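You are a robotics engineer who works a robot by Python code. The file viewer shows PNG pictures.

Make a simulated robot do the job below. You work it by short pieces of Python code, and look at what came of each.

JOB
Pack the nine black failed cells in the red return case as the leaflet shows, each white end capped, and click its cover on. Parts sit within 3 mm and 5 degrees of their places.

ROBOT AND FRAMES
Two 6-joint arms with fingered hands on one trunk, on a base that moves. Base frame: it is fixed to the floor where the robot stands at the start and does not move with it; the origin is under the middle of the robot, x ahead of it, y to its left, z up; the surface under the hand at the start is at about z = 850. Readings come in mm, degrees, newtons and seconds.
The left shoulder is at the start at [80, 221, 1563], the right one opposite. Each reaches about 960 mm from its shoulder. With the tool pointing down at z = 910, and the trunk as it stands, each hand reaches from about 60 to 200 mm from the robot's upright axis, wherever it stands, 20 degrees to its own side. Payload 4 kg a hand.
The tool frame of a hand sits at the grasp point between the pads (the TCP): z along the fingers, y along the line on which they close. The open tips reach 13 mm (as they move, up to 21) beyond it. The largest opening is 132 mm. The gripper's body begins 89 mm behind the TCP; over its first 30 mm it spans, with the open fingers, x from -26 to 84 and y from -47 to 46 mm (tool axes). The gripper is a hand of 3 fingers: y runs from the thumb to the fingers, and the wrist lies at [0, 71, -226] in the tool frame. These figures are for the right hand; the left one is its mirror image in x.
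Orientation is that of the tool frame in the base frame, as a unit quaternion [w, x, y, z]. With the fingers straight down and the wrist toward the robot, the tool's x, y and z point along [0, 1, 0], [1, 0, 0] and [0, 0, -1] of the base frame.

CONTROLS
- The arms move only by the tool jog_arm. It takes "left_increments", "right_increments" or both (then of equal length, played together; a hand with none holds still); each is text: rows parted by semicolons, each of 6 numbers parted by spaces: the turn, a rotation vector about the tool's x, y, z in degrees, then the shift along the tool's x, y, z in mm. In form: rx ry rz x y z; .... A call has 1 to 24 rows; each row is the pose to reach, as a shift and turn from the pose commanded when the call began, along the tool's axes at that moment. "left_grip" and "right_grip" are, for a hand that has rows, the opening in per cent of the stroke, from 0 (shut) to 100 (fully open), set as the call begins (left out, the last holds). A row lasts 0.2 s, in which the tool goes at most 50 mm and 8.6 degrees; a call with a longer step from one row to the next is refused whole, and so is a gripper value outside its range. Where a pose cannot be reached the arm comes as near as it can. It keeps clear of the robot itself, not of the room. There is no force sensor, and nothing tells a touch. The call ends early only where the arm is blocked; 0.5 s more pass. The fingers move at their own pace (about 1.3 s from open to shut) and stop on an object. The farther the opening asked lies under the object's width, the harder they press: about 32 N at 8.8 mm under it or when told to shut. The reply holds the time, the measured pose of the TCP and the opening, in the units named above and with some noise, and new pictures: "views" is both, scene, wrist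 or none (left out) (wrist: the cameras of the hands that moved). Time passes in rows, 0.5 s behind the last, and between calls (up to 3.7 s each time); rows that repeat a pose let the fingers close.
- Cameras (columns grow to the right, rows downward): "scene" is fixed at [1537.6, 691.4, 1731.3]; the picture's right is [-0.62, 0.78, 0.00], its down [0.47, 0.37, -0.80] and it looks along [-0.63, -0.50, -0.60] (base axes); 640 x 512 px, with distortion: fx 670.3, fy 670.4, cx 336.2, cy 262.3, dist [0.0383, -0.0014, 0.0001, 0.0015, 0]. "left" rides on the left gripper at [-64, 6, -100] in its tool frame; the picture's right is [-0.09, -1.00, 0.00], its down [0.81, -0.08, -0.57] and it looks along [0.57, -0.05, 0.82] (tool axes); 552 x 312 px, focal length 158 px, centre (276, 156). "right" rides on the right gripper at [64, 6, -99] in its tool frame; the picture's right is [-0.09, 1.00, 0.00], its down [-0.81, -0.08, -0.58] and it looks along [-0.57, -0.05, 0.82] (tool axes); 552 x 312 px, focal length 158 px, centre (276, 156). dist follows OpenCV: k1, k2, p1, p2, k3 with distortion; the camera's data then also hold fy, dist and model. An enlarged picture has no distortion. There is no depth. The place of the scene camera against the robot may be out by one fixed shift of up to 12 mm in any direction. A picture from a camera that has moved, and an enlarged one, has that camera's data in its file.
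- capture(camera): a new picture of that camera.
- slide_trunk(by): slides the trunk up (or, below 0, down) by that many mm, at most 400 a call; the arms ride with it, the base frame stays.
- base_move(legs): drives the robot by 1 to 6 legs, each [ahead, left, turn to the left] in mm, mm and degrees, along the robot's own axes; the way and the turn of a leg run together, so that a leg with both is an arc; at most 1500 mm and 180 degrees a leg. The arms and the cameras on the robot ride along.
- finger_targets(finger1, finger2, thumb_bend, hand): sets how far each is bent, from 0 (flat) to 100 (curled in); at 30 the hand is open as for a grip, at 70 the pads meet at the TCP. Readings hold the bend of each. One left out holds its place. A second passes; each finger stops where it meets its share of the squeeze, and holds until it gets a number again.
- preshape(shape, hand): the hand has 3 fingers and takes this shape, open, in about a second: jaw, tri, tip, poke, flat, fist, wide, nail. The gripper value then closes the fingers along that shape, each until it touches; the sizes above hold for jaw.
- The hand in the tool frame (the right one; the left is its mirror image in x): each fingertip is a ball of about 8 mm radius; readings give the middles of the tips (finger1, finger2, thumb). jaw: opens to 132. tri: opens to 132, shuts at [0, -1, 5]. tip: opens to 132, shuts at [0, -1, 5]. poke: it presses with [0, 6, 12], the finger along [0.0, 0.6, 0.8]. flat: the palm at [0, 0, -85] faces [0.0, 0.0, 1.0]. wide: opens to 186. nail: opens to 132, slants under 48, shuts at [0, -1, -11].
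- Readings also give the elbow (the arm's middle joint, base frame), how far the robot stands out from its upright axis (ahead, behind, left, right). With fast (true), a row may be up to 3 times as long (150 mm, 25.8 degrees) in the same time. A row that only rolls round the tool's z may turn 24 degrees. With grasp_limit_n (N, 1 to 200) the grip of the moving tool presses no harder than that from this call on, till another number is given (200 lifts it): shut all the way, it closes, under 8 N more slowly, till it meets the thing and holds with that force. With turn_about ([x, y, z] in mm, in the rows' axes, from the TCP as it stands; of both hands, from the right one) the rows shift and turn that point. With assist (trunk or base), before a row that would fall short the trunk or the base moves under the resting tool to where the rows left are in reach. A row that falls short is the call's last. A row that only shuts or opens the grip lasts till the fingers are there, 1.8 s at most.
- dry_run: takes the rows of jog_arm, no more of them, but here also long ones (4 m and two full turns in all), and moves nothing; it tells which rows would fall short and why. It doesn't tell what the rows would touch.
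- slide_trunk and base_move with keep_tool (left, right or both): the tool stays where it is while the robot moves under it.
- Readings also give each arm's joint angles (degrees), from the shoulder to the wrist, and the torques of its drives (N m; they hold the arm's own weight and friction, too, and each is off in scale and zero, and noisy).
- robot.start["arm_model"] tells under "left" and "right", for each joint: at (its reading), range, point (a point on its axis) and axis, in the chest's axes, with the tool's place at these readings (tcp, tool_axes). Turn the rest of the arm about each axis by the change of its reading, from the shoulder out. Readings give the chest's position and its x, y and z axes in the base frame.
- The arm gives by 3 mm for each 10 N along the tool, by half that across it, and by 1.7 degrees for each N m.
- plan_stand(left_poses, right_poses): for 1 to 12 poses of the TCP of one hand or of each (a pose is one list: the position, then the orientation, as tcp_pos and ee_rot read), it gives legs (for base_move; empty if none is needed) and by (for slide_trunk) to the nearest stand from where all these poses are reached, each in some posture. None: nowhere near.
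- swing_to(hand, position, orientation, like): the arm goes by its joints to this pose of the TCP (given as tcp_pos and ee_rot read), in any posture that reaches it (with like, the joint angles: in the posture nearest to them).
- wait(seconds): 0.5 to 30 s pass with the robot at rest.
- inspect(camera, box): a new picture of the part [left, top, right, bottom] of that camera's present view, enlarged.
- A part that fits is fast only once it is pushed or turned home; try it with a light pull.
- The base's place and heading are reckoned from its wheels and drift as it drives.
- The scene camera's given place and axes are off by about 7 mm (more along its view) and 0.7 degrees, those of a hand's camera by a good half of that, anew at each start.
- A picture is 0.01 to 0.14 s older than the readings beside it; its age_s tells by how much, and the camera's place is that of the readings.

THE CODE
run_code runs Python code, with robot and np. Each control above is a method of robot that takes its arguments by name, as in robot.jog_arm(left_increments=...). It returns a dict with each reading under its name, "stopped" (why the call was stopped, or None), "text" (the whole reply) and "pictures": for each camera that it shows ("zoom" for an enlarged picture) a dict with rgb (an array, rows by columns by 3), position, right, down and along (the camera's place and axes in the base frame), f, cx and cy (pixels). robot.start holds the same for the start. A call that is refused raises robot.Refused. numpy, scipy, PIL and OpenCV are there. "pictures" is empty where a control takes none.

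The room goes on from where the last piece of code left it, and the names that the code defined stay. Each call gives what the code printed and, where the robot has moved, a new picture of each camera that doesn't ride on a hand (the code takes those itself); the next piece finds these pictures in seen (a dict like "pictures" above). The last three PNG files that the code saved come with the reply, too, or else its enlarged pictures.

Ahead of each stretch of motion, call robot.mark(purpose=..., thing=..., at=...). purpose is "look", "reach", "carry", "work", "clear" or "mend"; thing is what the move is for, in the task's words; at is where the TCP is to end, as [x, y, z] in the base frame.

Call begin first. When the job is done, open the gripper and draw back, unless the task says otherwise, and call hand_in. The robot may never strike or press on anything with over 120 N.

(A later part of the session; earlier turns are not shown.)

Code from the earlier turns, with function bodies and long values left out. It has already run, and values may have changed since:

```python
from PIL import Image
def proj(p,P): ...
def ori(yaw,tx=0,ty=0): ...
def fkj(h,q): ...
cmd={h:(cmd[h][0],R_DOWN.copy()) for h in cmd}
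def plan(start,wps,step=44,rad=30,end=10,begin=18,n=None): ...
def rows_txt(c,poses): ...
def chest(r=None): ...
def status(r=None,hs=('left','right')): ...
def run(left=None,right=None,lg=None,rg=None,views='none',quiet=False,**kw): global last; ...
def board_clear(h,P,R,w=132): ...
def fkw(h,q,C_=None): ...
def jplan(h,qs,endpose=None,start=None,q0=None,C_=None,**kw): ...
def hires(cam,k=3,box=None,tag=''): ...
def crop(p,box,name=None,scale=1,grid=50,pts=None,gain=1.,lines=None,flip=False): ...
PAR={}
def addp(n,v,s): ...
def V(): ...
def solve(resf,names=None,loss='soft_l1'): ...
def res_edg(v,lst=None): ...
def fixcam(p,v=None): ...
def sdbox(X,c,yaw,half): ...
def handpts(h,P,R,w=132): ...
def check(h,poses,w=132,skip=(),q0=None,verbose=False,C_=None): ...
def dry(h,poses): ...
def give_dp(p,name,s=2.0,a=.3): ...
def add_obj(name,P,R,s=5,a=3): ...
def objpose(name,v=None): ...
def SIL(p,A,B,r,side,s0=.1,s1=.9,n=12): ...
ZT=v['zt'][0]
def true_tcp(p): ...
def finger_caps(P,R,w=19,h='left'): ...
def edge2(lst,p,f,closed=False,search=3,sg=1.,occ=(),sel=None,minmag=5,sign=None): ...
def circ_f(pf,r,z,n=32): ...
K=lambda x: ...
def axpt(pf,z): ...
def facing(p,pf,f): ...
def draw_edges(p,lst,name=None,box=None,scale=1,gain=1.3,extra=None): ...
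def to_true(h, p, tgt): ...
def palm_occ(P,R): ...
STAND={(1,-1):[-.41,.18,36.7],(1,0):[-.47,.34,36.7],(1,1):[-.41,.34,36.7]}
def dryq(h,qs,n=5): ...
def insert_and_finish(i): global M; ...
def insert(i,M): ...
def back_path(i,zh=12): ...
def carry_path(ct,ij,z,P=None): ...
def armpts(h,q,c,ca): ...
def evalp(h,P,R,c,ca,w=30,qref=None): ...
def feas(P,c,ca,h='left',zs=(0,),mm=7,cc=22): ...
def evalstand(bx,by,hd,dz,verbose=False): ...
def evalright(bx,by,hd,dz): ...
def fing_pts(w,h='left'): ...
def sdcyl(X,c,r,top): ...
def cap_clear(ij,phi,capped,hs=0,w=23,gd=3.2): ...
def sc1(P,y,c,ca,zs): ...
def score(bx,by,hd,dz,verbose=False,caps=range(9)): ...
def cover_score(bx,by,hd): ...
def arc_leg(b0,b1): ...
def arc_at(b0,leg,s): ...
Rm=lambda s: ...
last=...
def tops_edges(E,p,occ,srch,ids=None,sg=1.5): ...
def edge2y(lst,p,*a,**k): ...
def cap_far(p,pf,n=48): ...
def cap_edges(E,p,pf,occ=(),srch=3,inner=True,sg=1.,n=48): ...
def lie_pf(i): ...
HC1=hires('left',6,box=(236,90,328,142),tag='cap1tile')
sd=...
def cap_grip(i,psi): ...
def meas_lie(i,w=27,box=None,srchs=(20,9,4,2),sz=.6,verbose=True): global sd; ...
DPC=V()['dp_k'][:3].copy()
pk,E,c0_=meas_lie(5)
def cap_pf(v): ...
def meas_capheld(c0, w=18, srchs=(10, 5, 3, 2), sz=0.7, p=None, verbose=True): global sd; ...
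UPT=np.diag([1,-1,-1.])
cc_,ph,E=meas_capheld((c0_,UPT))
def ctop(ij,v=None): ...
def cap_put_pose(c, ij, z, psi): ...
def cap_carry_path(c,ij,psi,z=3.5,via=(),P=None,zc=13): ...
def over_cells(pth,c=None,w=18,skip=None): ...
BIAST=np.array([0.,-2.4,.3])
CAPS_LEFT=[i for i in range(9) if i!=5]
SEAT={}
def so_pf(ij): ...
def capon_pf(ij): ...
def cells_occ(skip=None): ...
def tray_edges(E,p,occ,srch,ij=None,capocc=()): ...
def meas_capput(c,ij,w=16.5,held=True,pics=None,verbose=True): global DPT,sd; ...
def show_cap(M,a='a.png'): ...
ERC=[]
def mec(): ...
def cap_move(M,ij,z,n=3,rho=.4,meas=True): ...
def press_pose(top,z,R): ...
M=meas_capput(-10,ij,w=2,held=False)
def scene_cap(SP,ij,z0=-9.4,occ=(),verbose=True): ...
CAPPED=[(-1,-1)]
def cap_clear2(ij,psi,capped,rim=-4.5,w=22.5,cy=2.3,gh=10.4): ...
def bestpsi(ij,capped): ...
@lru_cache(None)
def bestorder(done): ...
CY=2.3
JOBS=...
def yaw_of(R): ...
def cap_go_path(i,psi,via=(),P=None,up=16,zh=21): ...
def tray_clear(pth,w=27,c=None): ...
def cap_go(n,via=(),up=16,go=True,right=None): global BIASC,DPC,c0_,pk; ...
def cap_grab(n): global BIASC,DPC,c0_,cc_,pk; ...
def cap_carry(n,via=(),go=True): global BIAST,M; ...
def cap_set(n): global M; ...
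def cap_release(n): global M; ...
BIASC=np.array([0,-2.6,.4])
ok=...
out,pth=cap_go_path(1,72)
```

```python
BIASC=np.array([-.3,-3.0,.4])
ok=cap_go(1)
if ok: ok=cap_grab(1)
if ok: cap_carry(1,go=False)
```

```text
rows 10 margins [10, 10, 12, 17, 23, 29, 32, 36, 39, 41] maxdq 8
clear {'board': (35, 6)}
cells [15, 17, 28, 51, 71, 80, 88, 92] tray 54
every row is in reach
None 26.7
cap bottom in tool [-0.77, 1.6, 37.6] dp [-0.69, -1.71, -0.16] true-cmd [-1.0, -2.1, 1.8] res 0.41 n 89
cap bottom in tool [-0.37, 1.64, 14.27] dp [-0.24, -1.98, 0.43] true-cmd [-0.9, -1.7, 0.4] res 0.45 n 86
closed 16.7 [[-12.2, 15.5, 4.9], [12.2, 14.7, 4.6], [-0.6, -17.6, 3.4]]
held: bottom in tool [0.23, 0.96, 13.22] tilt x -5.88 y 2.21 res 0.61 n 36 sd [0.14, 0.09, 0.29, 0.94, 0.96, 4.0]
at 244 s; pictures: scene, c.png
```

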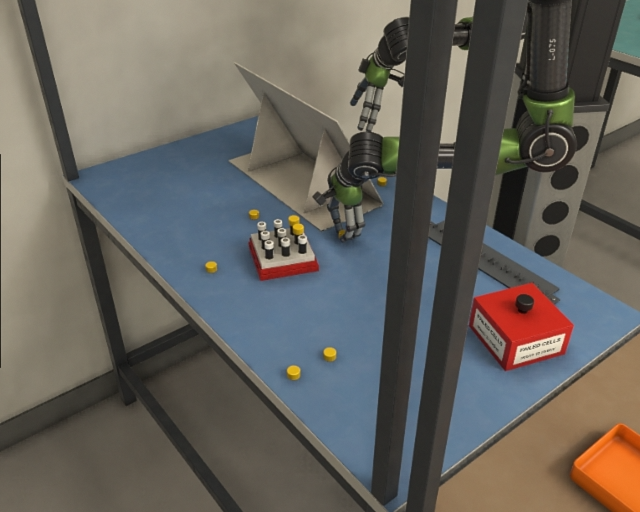

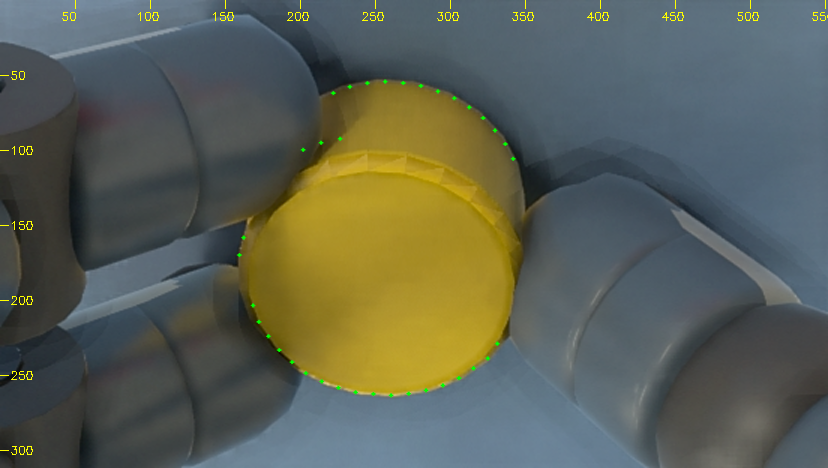

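```python
def cap_edges(E,p,pf,occ=(),srch=3,inner=True,sg=1.,n=48):
    Rr=lambda v:v['capg'][0];mm=8
    f=cap_far(p,pf,n);edge2y(E,p,f,True,srch,sg,occ,facing(p,pf,f)<-.05,minmag=mm)
    f=circ_f(pf,Rr,K(0),n);edge2y(E,p,f,True,srch,sg,occ,facing(p,pf,f)>.3,minmag=mm)
    for s_ in (1,-1): edge2y(E,p,SIL(p,axpt(pf,1.5),axpt(pf,11),Rr,s_,0,1,8),False,srch,sg,occ,minmag=mm)
    if inner:
        f=circ_f(pf,Rr,lambda v:v['capg'][1]-v['capg'][3],n*2);edge2(E,p,f,True,min(srch+2,8),2.*sg,[(a,b,r+1) for a,b,r in occ],facing(p,pf,f)>.45,minmag=2.5)
def meas_capheld(c0,w=18,srchs=(10,6,4,2),sz=.7,p=None,verbose=True):
    global sd
    p=p or hires('left',6,box=(230,116,322,168),tag='capheld');give_dp(p,'held',.01,.01)
    P,R=true_tcp(p);add_obj('capo',P+R@c0[0],R@c0[1],2,3);PAR['capo'][1][2]=sz
    for k,srch in enumerate(srchs):
        PAR['capo'][1][3:]=.3 if k==0 else 3
        occ=[(a,b,r-.6) for a,b,r in finger_caps(P,R,w)];E=[];cap_edges(E,p,cap_pf,occ,srch,inner=k>0)
        sd=solve(lambda v:res_edg(v,E),['capo'])
    Pc,Rc=objpose('capo');c=(R.T@(Pc-P),R.T@Rc);u=c[1][:,2];r_=res_edg(V(),E)
    if verbose: print('held: bottom in tool',np.round(c[0],2).tolist(),'tilt x %.2f y %.2f'%tuple(np.degrees(u[:2])),'res %.2f n %d'%(np.std(r_),len(r_)),'sd',np.round(sd['capo'],2).tolist())
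    return c,p,E
cc_,ph,E=meas_capheld((c0_,UPT));draw_edges(ph,E,'c.png',scale=2)
```

```text
held: bottom in tool [-0.17, 1.1, 13.66] tilt x 1.31 y 1.99 res 0.41 n 58 sd [0.14, 0.08, 0.2, 0.51, 0.39, 2.97]
at 244 s; pictures: c.png
```

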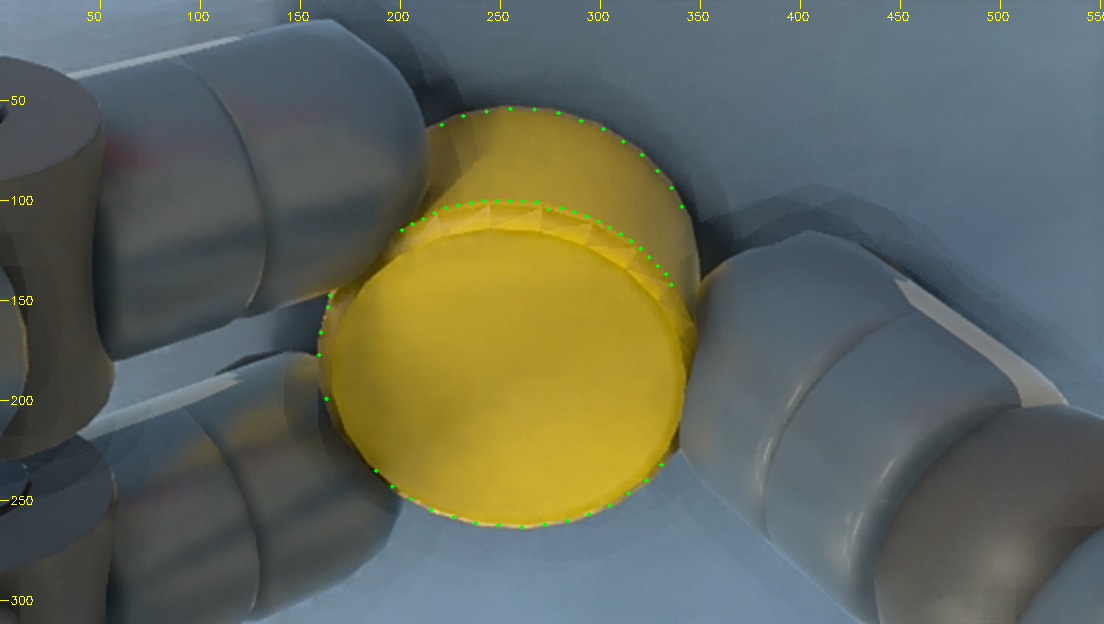

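```python
def choose(n,c,span=6):
    i,psi,ij,psi2=JOBS[n];gh=c[0][2]-4.75;cy=c[0][1]-.45
    for rim in (-5,-4.5,-4,-3.6):
        s=[(cap_clear2(ij,p,CAPPED,rim=rim,w=22.7,cy=cy,gh=gh),p) for p in range(psi2-span,min(psi2+span,114)+1)];b=max(s)
        if b[0]>1.2: break
    print('release at',rim,'psi',b[1],'clear %.1f'%b[0]);JOBS[n]=(i,psi,ij,b[1]);return rim
def cap_set(n,rim=-4.6):
    global M
    i,psi,ij,psi2=JOBS[n];c_start=M['ct'][0].copy()
    if np.hypot(*M['off'][:2])>1.4: M=cap_move(M,ij,1.6,n=1,rho=.45)
    M=cap_move(M,ij,rim,n=3,rho=.35)
    if M['off'][2]>-2.6 or abs(M['ct'][0][2]-c_start[2])>.9 or np.hypot(*M['u'][:2])>.08: print('CAUGHT');show_cap(M);return False
    return cap_release(n)
rim=choose(1,cc_)
if cap_carry(1): ok=cap_set(1,rim)
```

```text
release at -4 psi 66 clear 1.3
rows 10 margins [42, 39, 36, 32, 29, 28, 27, 28, 29, 29] maxdq 7
clear {'board': (45, 1)}
cells [90, 79, 57, 35, 19, 18, 16, 9, 6, 4] tray 39
every row is in reach
None 16.7
rim vs cell top [0.07, -0.59, 4.89] tilt [1.5, 0.7] | in tool [-0.17, 1.43, 13.24] | cell off [-0.11, 0.11] res 0.36 n 414 sd [0.15, 0.11, 0.21] true-cmd [-0.6, -4.0, 1.1] box [680.1, -122.7, -34.5]
   asked [-0.15, 0.22, -8.45] None w 16.7
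rim vs cell top [0.17, -0.05, -4.58] tilt [2.2, 0.8] | in tool [-0.11, 1.36, 13.22] | cell off [0.15, 0.11] res 0.38 n 379 sd [0.14, 0.11, 0.18] true-cmd [-0.0, -3.6, 0.1] box [680.1, -122.7, -34.5]
rim vs cell top [0.21, 0.22, -9.02] tilt [-1.0, -0.1] | in tool [0.03, 1.19, 17.57] | cell off [0.0, 0.0] res 0.47 n 404 sd [0.14, 0.11, 0.22] true-cmd [0.1, -3.6, -0.0] box [680.1, -122.7, -34.5]
SEATED (0, 0)
at 248 s; pictures: scene, b.png, a.png
```

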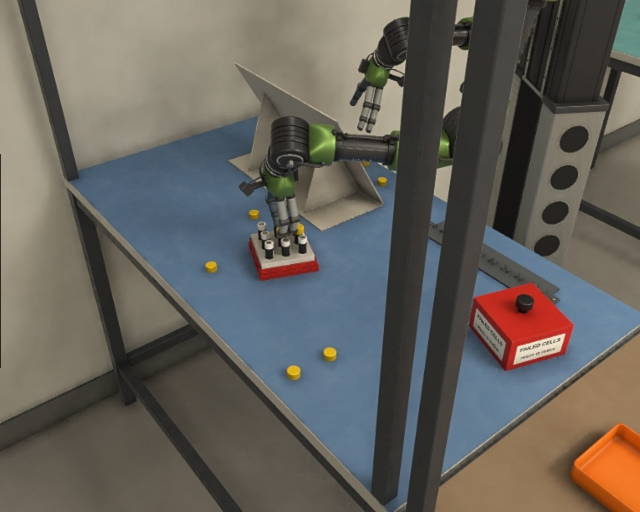

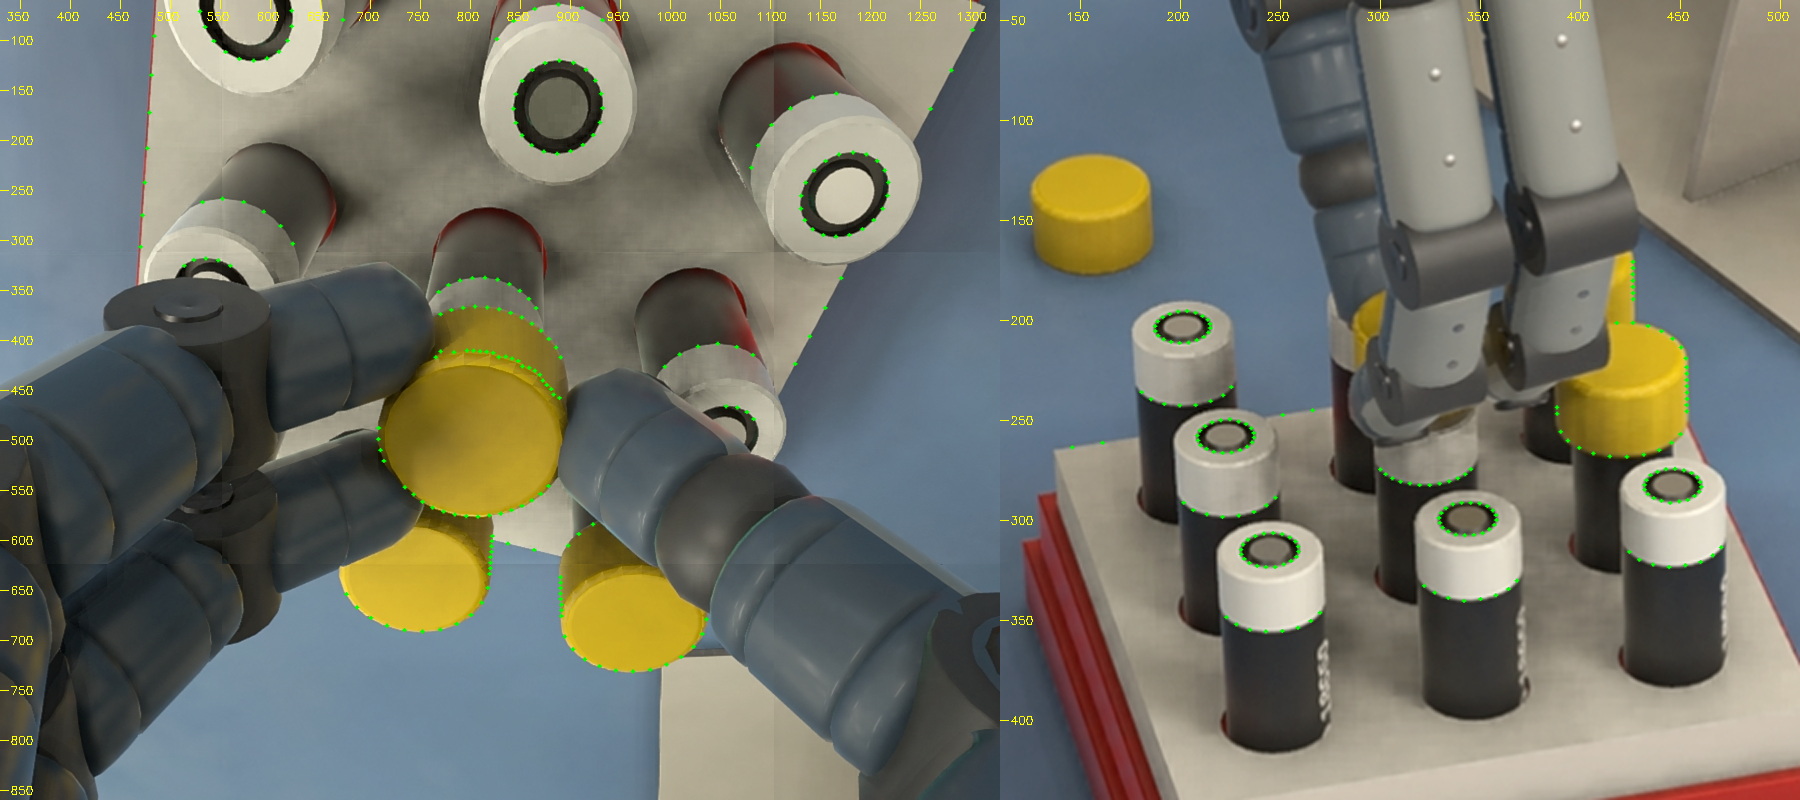

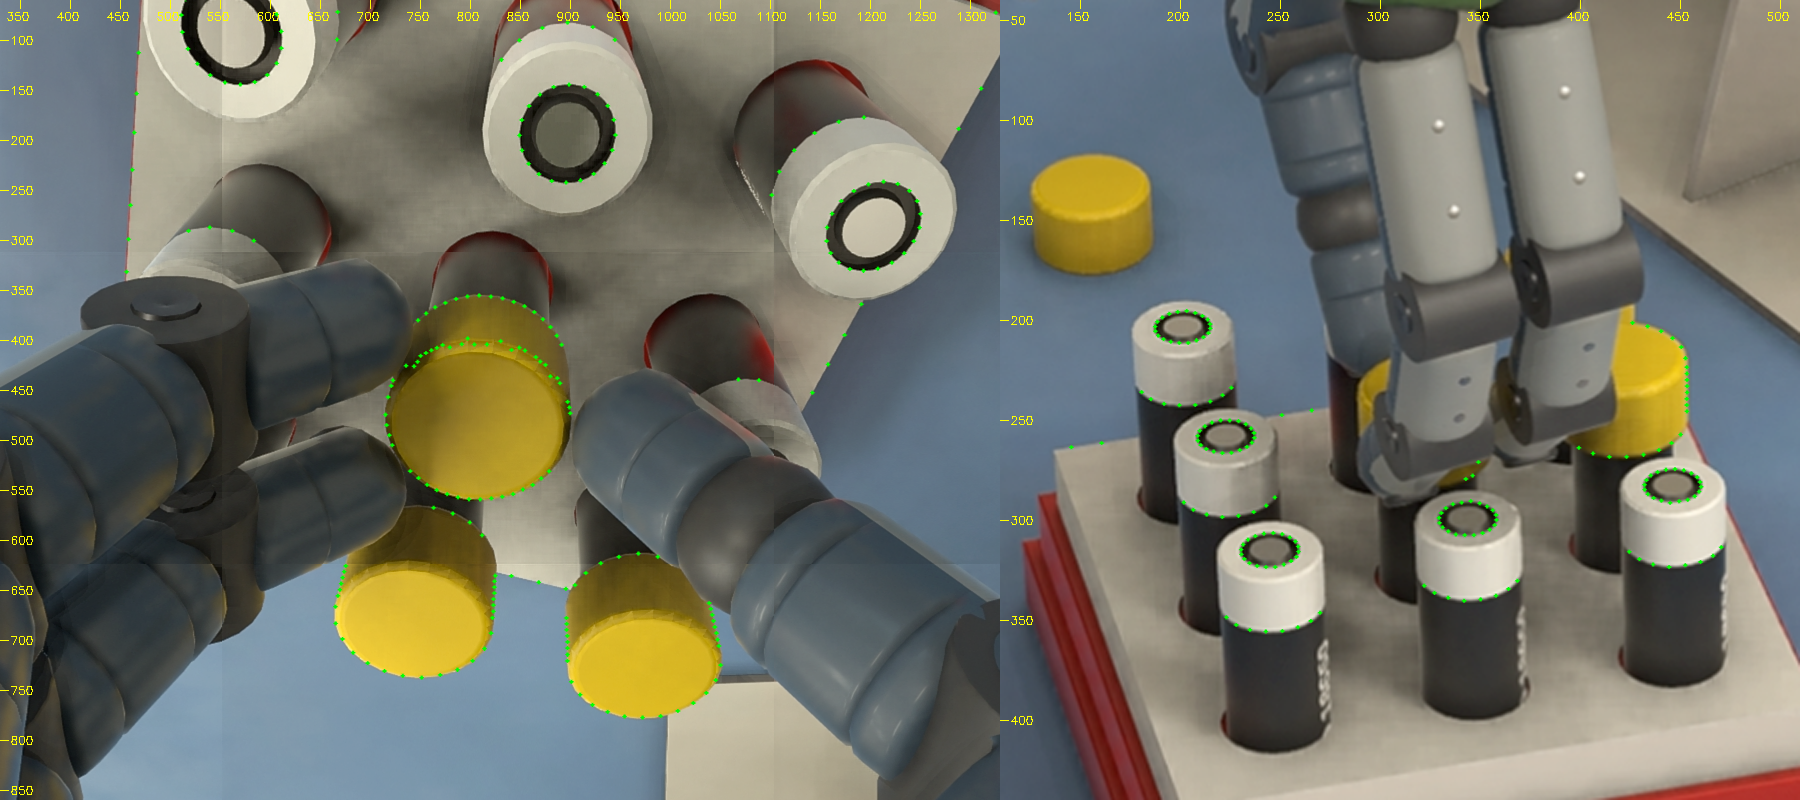

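```python
VIA3=[(570,-22,956),(420,2,930),(300,-62,905)]
out,pth=cap_go_path(3,40,VIA3);check('left',out+pth,w=27,skip=('tray','table'),verbose=True);print([round(board_clear('left',P,R,27)) for P,R in pth]);print(over_cells(out+pth,w=24))
qpark=np.array([32,-14,0,118,-30,-90,-62.]);Pp,Rp_=fkw('right',qpark);print(Pp,np.round(Rp_[:,2],2))
c,ca=chest();print(np.round(c+fkj('right',qpark)[3]@ca.T).tolist())
print(dryq('right',[[0,-25,0,126,-38,-92,-63],qpark],n=5)[0])
```

```text
0 [ 679.5 -120.3  940.6] [ -0.2   5.2   0.   93.4  36.3 -85.9 111.3] 29
1 [ 679.5 -120.3  949.4] [ -0.2   5.3   0.   94.7  36.3 -87.1 112.2] 28
2 [ 659.3 -109.4  955.3] [ -0.5   1.3   0.  100.1  37.4 -87.4 112. ] 28
3 [629.2 -80.8 956.1] [ -0.3  -4.7   0.  106.8  38.1 -89.  110.5] 26
4 [598.5 -50.3 956.1] [  0.  -10.9   0.  112.7  38.6 -90.3 108.4] 25
5 [564.4 -24.2 954.4] [ -0.7 -17.2   0.  117.7  38.9 -90.3 106.5] 25
6 [522.9 -14.5 947.8] [ -5.9 -22.5   0.  120.6  38.4 -86.5 107.2] 26
7 [480.8  -7.7 940.5] [-13.2 -27.    0.  122.3  37.6 -81.1 109.5] 25
8 [438.6  -1.5 933.2] [-22.8 -30.8   0.  123.2  36.2 -74.5 113.8] 24
9 [397.4 -10.1 925.3] [-35.3 -31.    0.  122.   33.2 -67.4 121.9] 25
10 [359.9 -30.1 917.5] [-46.5 -28.    0.  119.   29.4 -62.7 130.4] 28
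11 [322.3 -50.2 909.6] [-55.6 -24.1   0.  115.3  25.9 -59.7 137.5] 32
12 [294.1 -81.3 903.7] [-60.2 -18.2   0.  110.1  24.5 -59.3 140.2] 32
13 [ 282.5 -115.3  901.1] [-60.5 -12.5   0.  105.   25.2 -60.5 138.9] 33
14 [ 275.1 -137.8  895.8] [-60.6  -8.8   0.  100.7  25.9 -60.4 137.5] 35
15 [ 273.8 -141.7  885.2] [-60.6  -8.    0.   98.1  26.5 -59.  136.4] 36
rows 16 margins [29, 28, 28, 26, 25, 25, 26, 25, 24, 25, 28, 32, 32, 33, 35, 36] maxdq 13
clear {'cap3': (10, 15), 'board': (25, 10)}
[122, 98, 79, 69, 56, 52, 53, 34, 25, 44, 50, 51, 49, 44]
[1, 8, 13, 17, 28, 61, 99, 99, 99, 99, 99, 99, 99, 99, 99, 99]
[ 165.5 -480.9  984.5] [ 0.2 -0.5 -0.8]
[[104.0, -99.0, 1626.0], [104.0, -99.0, 1523.0], [92.0, -47.0, 1150.0], [121.0, -159.0, 1140.0], [179.0, -377.0, 1196.0], [149.0, -400.0, 1137.0]]
every row is in reach
at 248 s; pictures: scene
```

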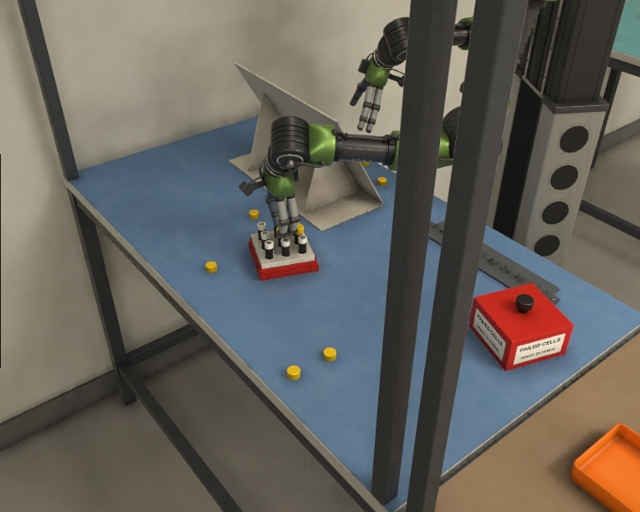

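```python
VIA3=[(570,-22,956),(410,14,930),(292,-52,905)]
out,pth=cap_go_path(3,40,VIA3);check('left',out+pth,w=27,skip=('tray','table','cap3'));print([round(board_clear('left',P,R,27)) for P,R in pth])
qpark=np.array([42,-12,0,120,-35,-92,-62.])
rp=jplan('right',[[5,-26,0,128,-40,-93,-63],qpark],step=40,begin=14,end=12);print(len(rp),len(pth),np.round(rp[-1][0]),[round(board_clear('right',P,R)) for P,R in rp],[round(P[2]) for P,R in rp])
n=max(len(rp),len(pth));L_=out+pth+[pth[-1]]*(n-len(pth));R_=[cmd['right']]*len(out)+rp+[rp[-1]]*(n-len(rp))
G2=cap_grip(2,35);L_+=[(G2[0]+[0,0,25],G2[1]),G2];R_+=[R_[-1]]*2;print(len(L_))
print(robot.dry_run(left_increments=rows_txt(cmd['left'],L_),right_increments=rows_txt(cmd['right'],R_))['text'].split('\n')[0])
sc_=seen['scene']|dict(h='scene');crop(sc_,(250,0,640,300),'a.png',scale=3,pts=proj(fixcam(sc_),np.array([p[0] for p in rp])),gain=1.3)
```

```text
rows 17 margins [29, 28, 28, 26, 25, 25, 27, 24, 23, 23, 25, 28, 30, 30, 33, 34, 36] maxdq 13
clear {'rack': (54, 9), 'board': (40, 10)}
[123, 100, 81, 71, 60, 57, 59, 56, 40, 41, 58, 56, 53, 49, 44]
11 15 [  79. -502. 1014.] [76, 59, 48, 45, 51, 63, 79, 100, 125, 149, 164] [999, 995, 993, 993, 995, 998, 1001, 1005, 1009, 1012, 1014]
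19
every row is in reach
at 248 s; pictures: scene, a.png
```

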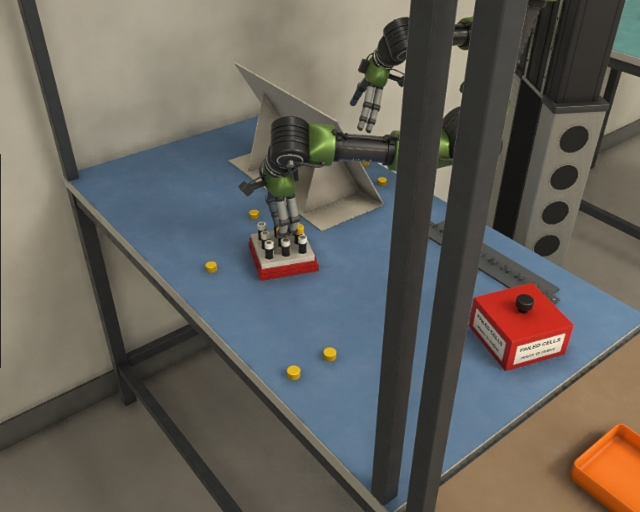

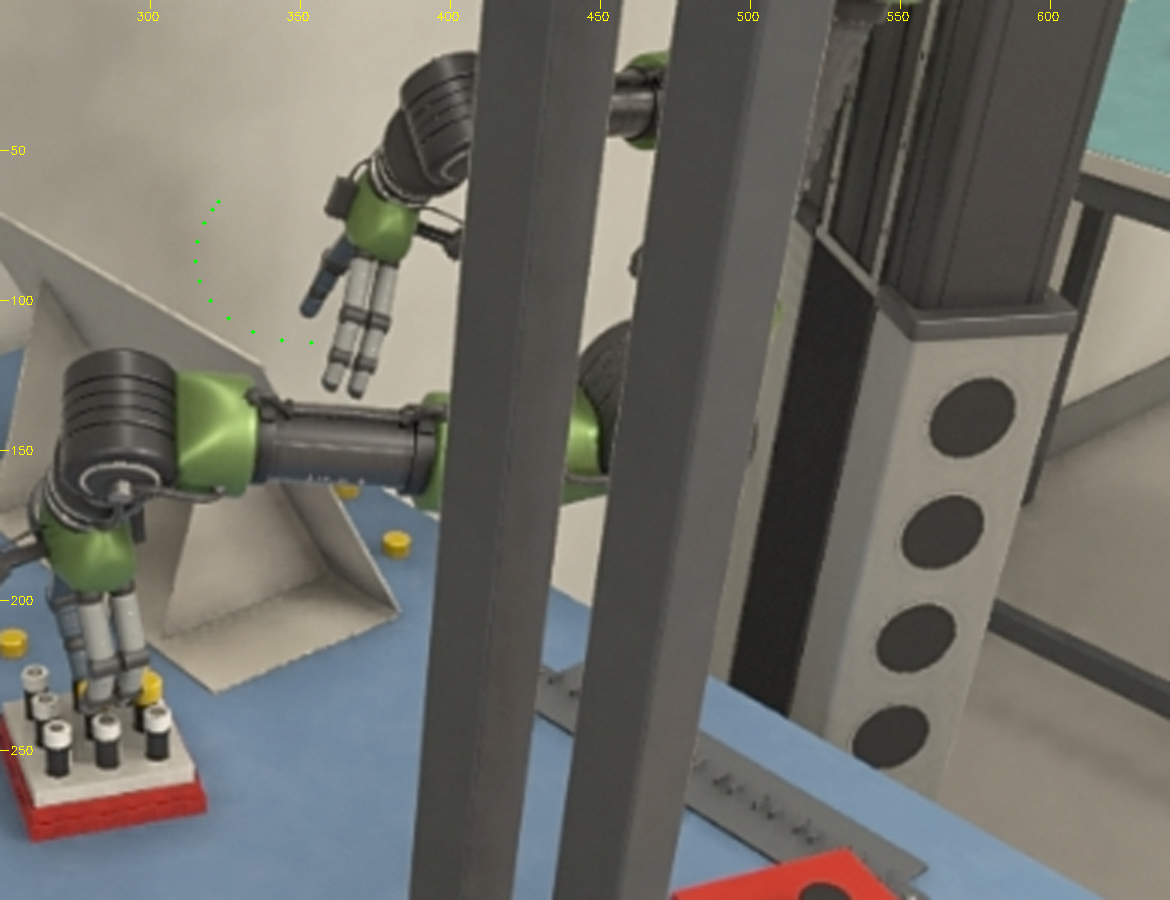

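```python
c=fixcam(sc_)
def floorpt(u,v,z=0):
    d=c['right']*(u-c['cx'])/c['f']+c['down']*(v-c['cy'])/c['f']+c['along'];return np.round(c['position']+d*(z-c['position'][2])/d[2])
print(floorpt(600,145),floorpt(640,128),floorpt(0,445),floorpt(100,385),floorpt(75,182,850),floorpt(250,119,850))
X,r=handpts('right',*rp[-1]);print(X.min(0),X.max(0))
```

```text
[-2112.  -254.     0.] [-2487.  -153.     0.] [1134. -933.    0.] [ 785. -904.   -0.] [ 775. -753.  850.] [ 214. -677.  850.]
[   5.5 -532.8  993. ] [ 154.1 -389.8 1218.7]
at 248 s; pictures: none, as the robot has not moved
```

```python
GH=10.5;CY=2.5
BIASC=np.array([-1.,-1.5,.5])
ok=cap_go(2,via=VIA3,right=rp);status()
```

```text
rows 17 margins [29, 28, 28, 26, 25, 25, 27, 24, 23, 23, 25, 28, 30, 30, 33, 34, 36] maxdq 13
clear {'rack': (54, 9), 'board': (40, 10)}
cells [13, 17, 25, 57, 94, 99, 99, 99, 99, 99, 99, 99, 99, 99, 99] tray 54
every row is in reach
None 27.1
cap bottom in tool [-1.56, 3.74, 35.85] dp [-0.57, -0.49, -0.56] true-cmd [-2.9, -1.1, 0.1] res 0.31 n 78
t 252.7 stopped None chest [200.9, 113.1, 1521.5] base [202.9, 116.1, -43.2]
left [ 270.9 -141.9  888.1] err [-3.1  0.9  2.1] [-0.1  0.  -0.1] w 27.1 q [-61.8, -8.0, 0.0, 98.8, 25.6, -58.8, 137.8]
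right [  78.4 -501.7 1013.1] err [-0.6  0.6 -1.2] [-0.1  0.1 -0.2] w 132.0 q [42.5, -12.5, 0.0, 120.4, -34.9, -91.6, -62.2]
at 253 s; pictures: scene, c.png
```

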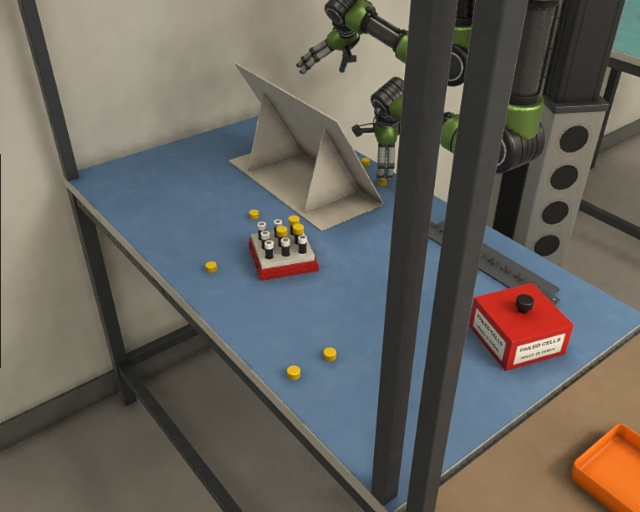

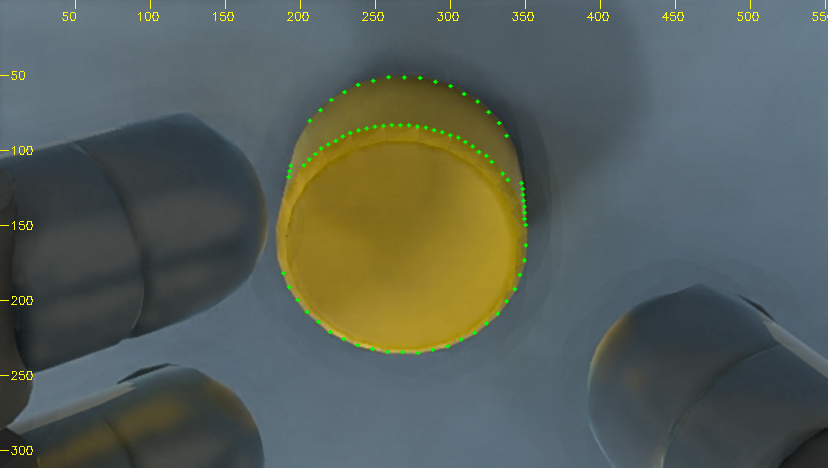

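```python
ok=cap_grab(2)
VB3=[(296,-52,915),(412,14,945),(575,-25,962)]
if ok: rim=choose(2,cc_);cap_carry(2,via=VB3,go=False)
```

```text
cap bottom in tool [-0.11, 1.79, 14.14] dp [0.15, -0.65, -0.69] true-cmd [-1.6, -0.7, -0.8] res 0.49 n 77
closed 16.1 [[-11.8, 16.1, 5.7], [11.8, 16.4, 5.2], [-0.3, -15.8, 3.3]]
held: bottom in tool [-0.27, 2.26, 13.3] tilt x 2.23 y 3.50 res 0.60 n 58 sd [0.13, 0.1, 0.2, 0.39, 0.57, 3.0]
at 256 s; pictures: scene, c.png
```

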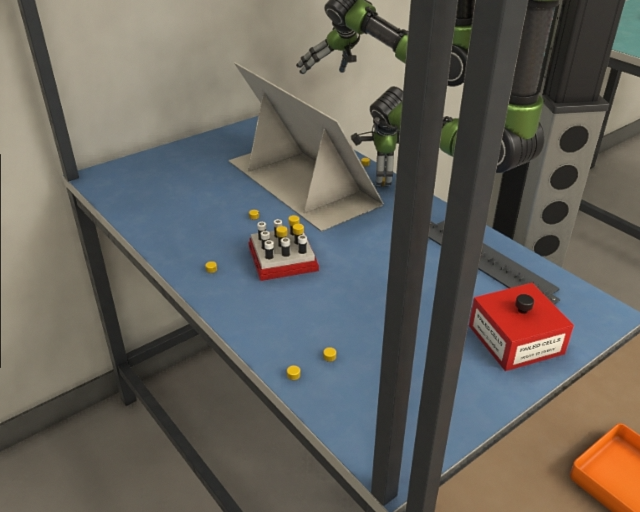

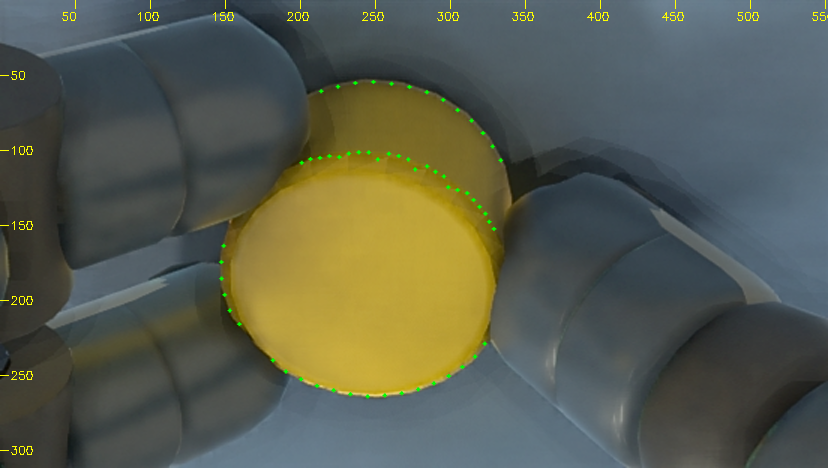

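```python
addp('capt',[10.55],.5);_ce=cap_edges
def cap_edges(E,p,pf,occ=(),srch=3,inner=True,sg=1.,n=48):
    _ce(E,p,pf,occ,srch,inner,sg*1. if not inner else sg,n)
    if inner:
        if E and E[-1][5]==2.*sg: E[-1]=E[-1][:5]+(3.*sg,)
        f=circ_f(pf,lambda v:v['capt'][0],lambda v:v['capg'][1],n+24);edge2(E,p,f,True,min(srch+1,5),1.5*sg,[(a,b,r+1) for a,b,r in occ],facing(p,pf,f)>-.1,minmag=2.5)
occ=finger_caps(*true_tcp(pk),27)
for srch in (4,3,2):
    E=[];cap_edges(E,pk,lie_pf(3),occ,srch);cap_edges(E,HC1,lie_pf(5),(),srch)
    sd=solve(lambda v:res_edg(v,E),['capt','dp_pick']);print(V()['capt'].round(2).tolist(),np.std(res_edg(V(),E)),V()['dp_pick'].round(2).tolist())
draw_edges(pk,E,'b.png',scale=1.5)
cc_,ph,E=meas_capheld((c0_,UPT),srchs=(10,6,4,3,2));draw_edges(ph,E,'c.png',scale=1.5)
```

```text
[10.79] 0.7153184930798704 [0.26, -0.76, -0.6, 0.05, 0.04, -0.0]
[10.84] 0.6332854389454067 [0.25, -0.74, -0.62, 0.04, 0.04, -0.0]
[10.78] 0.453741021622015 [0.17, -0.64, -0.65, 0.01, 0.02, -0.0]
held: bottom in tool [-0.32, 2.28, 13.26] tilt x 2.39 y 3.51 res 0.50 n 81 sd [0.11, 0.09, 0.18, 0.3, 0.39, 3.0]
at 256 s; pictures: b.png, c.png
```

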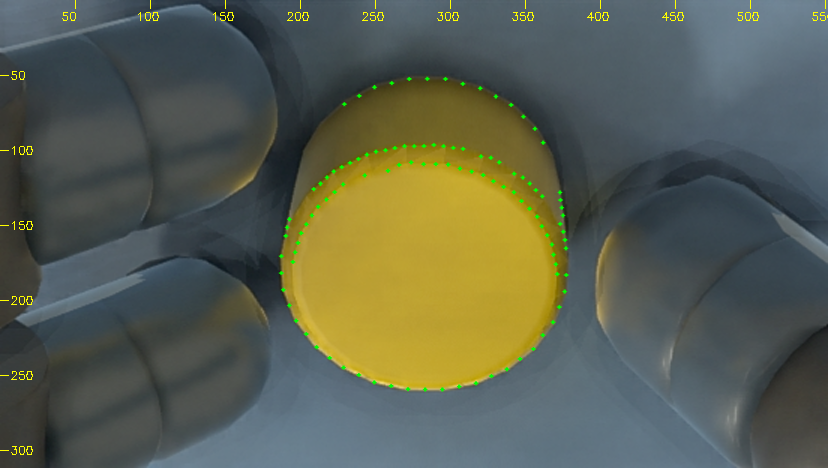

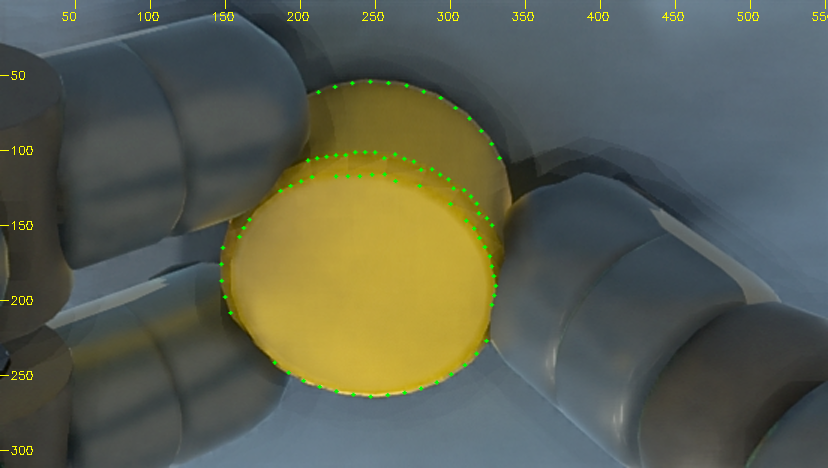

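```python
rim=choose(2,cc_)
if cap_carry(2,via=VB3): print('ok')
```

```text
release at -3.6 psi 55 clear 0.2
rows 18 margins [36, 34, 32, 30, 26, 22, 20, 22, 24, 20, 18, 19, 20, 22, 23, 24, 25, 25] maxdq 13
clear {'board': (42, 4)}
cells [99, 99, 99, 99, 99, 99, 99, 99, 99, 99, 74, 39, 20, 18, 16, 8, 5, 4] tray 39
every row is in reach
None 15.7
rim vs cell top [1.83, 0.58, 4.04] tilt [1.5, 0.5] | in tool [-0.3, 2.12, 13.54] | cell off [-0.21, 0.35] res 0.38 n 481 sd [0.12, 0.11, 0.14] true-cmd [1.4, -2.5, 1.2] box [680.1, -122.7, -34.5]
ok
at 260 s; pictures: scene, b.png
```

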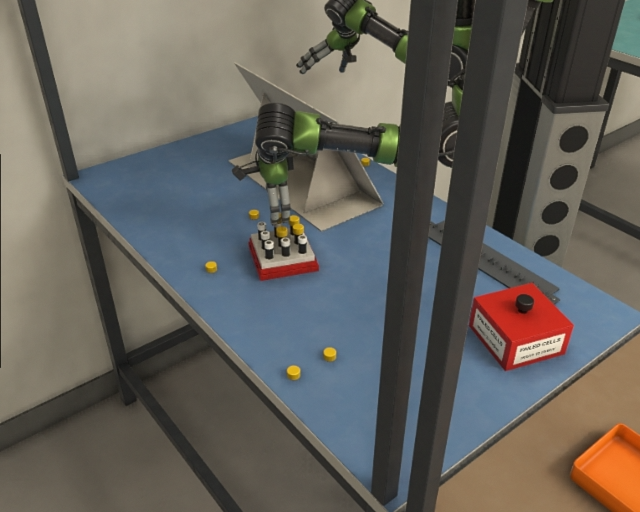

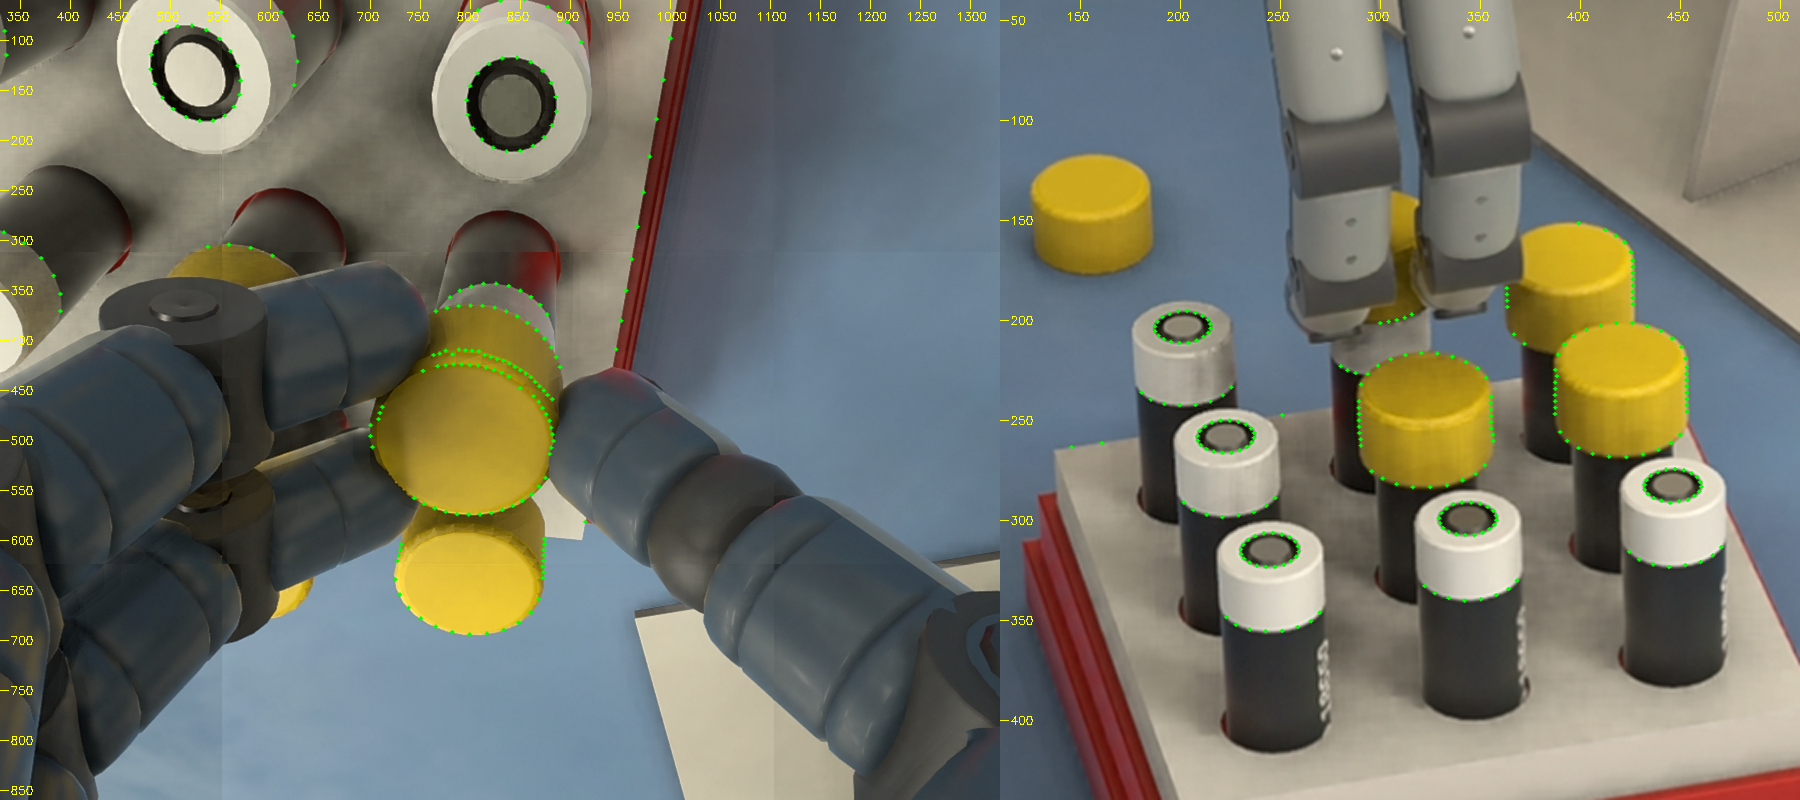

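```python
ok=cap_set(2,-3.9)
```

```text
asked [-1.1, -0.17, -2.1] None w 14.8
rim vs cell top [1.87, -0.0, 1.96] tilt [-1.4, -1.5] | in tool [-0.5, 2.1, 13.74] | cell off [-0.2, 0.33] res 0.39 n 468 sd [0.12, 0.12, 0.14] true-cmd [2.4, -2.8, 1.4] box [680.1, -122.7, -34.5]
   asked [-0.73, 0.23, -5.44] None w 14.7
rim vs cell top [-1.3, 1.16, -4.25] tilt [-2.0, -1.5] | in tool [-0.82, 2.18, 13.39] | cell off [-0.0, 0.0] res 0.40 n 441 sd [0.16, 0.13, 0.22] true-cmd [-0.2, -2.0, 0.3] box [680.1, -122.7, -34.5]
rim vs cell top [0.3, -0.3, -6.12] tilt [1.3, -2.7] | in tool [-3.2, 1.82, 15.11] | cell off [0.0, 0.0] res 0.47 n 470 sd [0.12, 0.11, 0.21] true-cmd [-0.3, -1.8, 0.3] box [680.1, -122.7, -34.5]
NOT SEATED
at 263 s; pictures: scene, a.png
```

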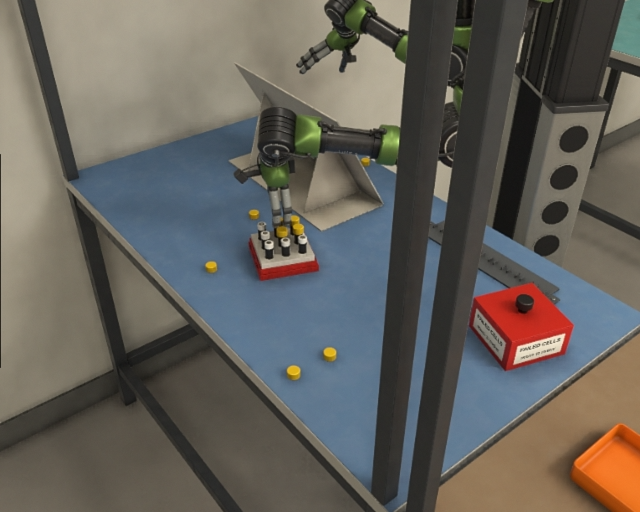

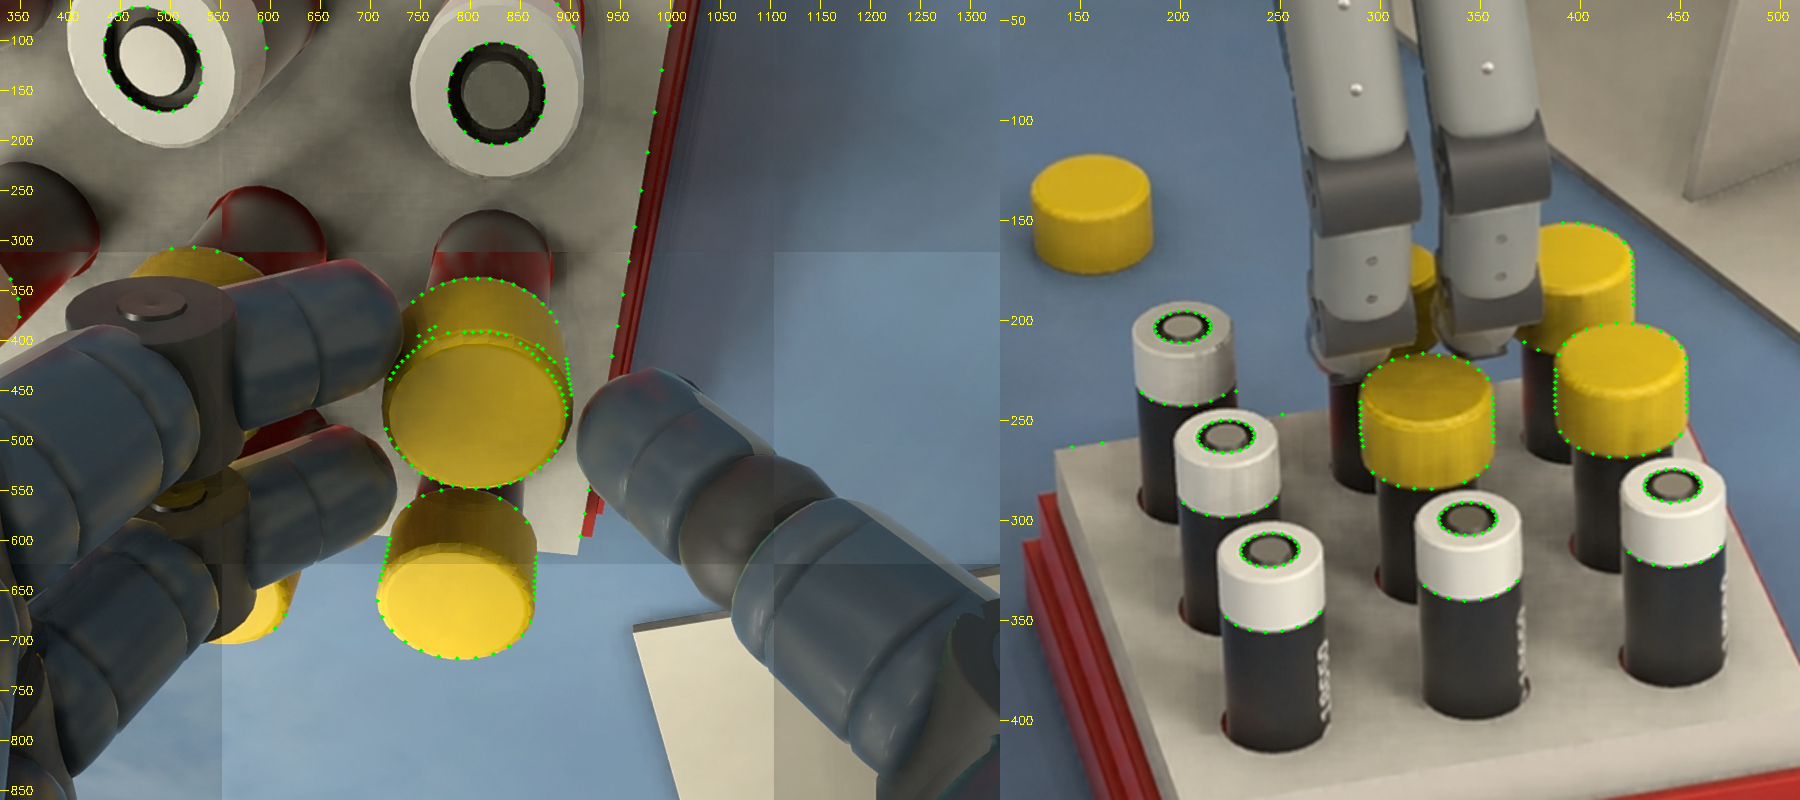

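```python
HP,SP=M['HP'],M['SP'];P,R=M['tcp'];ij=(0,-1)
def refit_on(HP,SP,ij,z0,w=23,verbose=True):
    P,R=true_tcp(HP);add_obj('capo',ctop(ij)+[0,0,z0],np.eye(3),1,3);PAR['capo'][1][2]=4
    for k,srch in enumerate((14,8,5,3,2)):
        PAR['capo'][1][3:]=.3 if k<2 else 3
        E=[];occ=[(a,b,r-.5) for a,b,r in finger_caps(P,R,w)]+cells_occ(ij)
        cap_edges(E,HP,cap_pf,occ,srch,inner=k>1);cap_edges(E,SP,cap_pf,[(a,b,r+1) for a,b,r in occ]+palm_occ(P,R),max(srch*.5,2.5),inner=False,sg=.8)
        sd=solve(lambda v:res_edg(v,E),['capo'])
    Pc,Rc=objpose('capo');r_=res_edg(V(),E)
    if verbose: print(z0,'->',np.round(Pc-ctop(ij),2).tolist(),np.round(np.degrees(Rc[:2,2]),1).tolist(),'res %.2f n %d'%(np.std(r_),len(r_)))
    return Pc-ctop(ij),Rc[:,2],E
for z0 in (-5,-7,-9.4): o,u,E=refit_on(HP,SP,ij,z0)
c=fixcam(HP);v=V()
ls=[proj(c,circ_f(cap_pf,K(11.63),K(0),48)(v)),proj(c,circ_f(cap_pf,K(10.78),K(13.76),48)(v))]
Image.fromarray(np.hstack([crop(HP,(680,300,940,580),None,scale=3,gain=1.3),crop(HP,(680,300,940,580),None,scale=3,gain=1.3,lines=ls)])).save('a.png')
crop(SP,(240,130,400,300),'b.png',scale=5,gain=1.3,lines=[proj(fixcam(SP),circ_f(cap_pf,K(11.63),K(0),48)(v)),proj(fixcam(SP),circ_f(cap_pf,K(10.78),K(13.76),48)(v))])
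```

```text
-5 -> [0.43, -0.52, -6.13] [-0.2, 0.4] res 0.80 n 79
-7 -> [0.34, -0.31, -6.02] [1.4, -2.8] res 0.77 n 78
-9.4 -> [0.31, -0.31, -6.07] [1.4, -2.7] res 0.79 n 78
at 263 s; pictures: a.png, b.png
```

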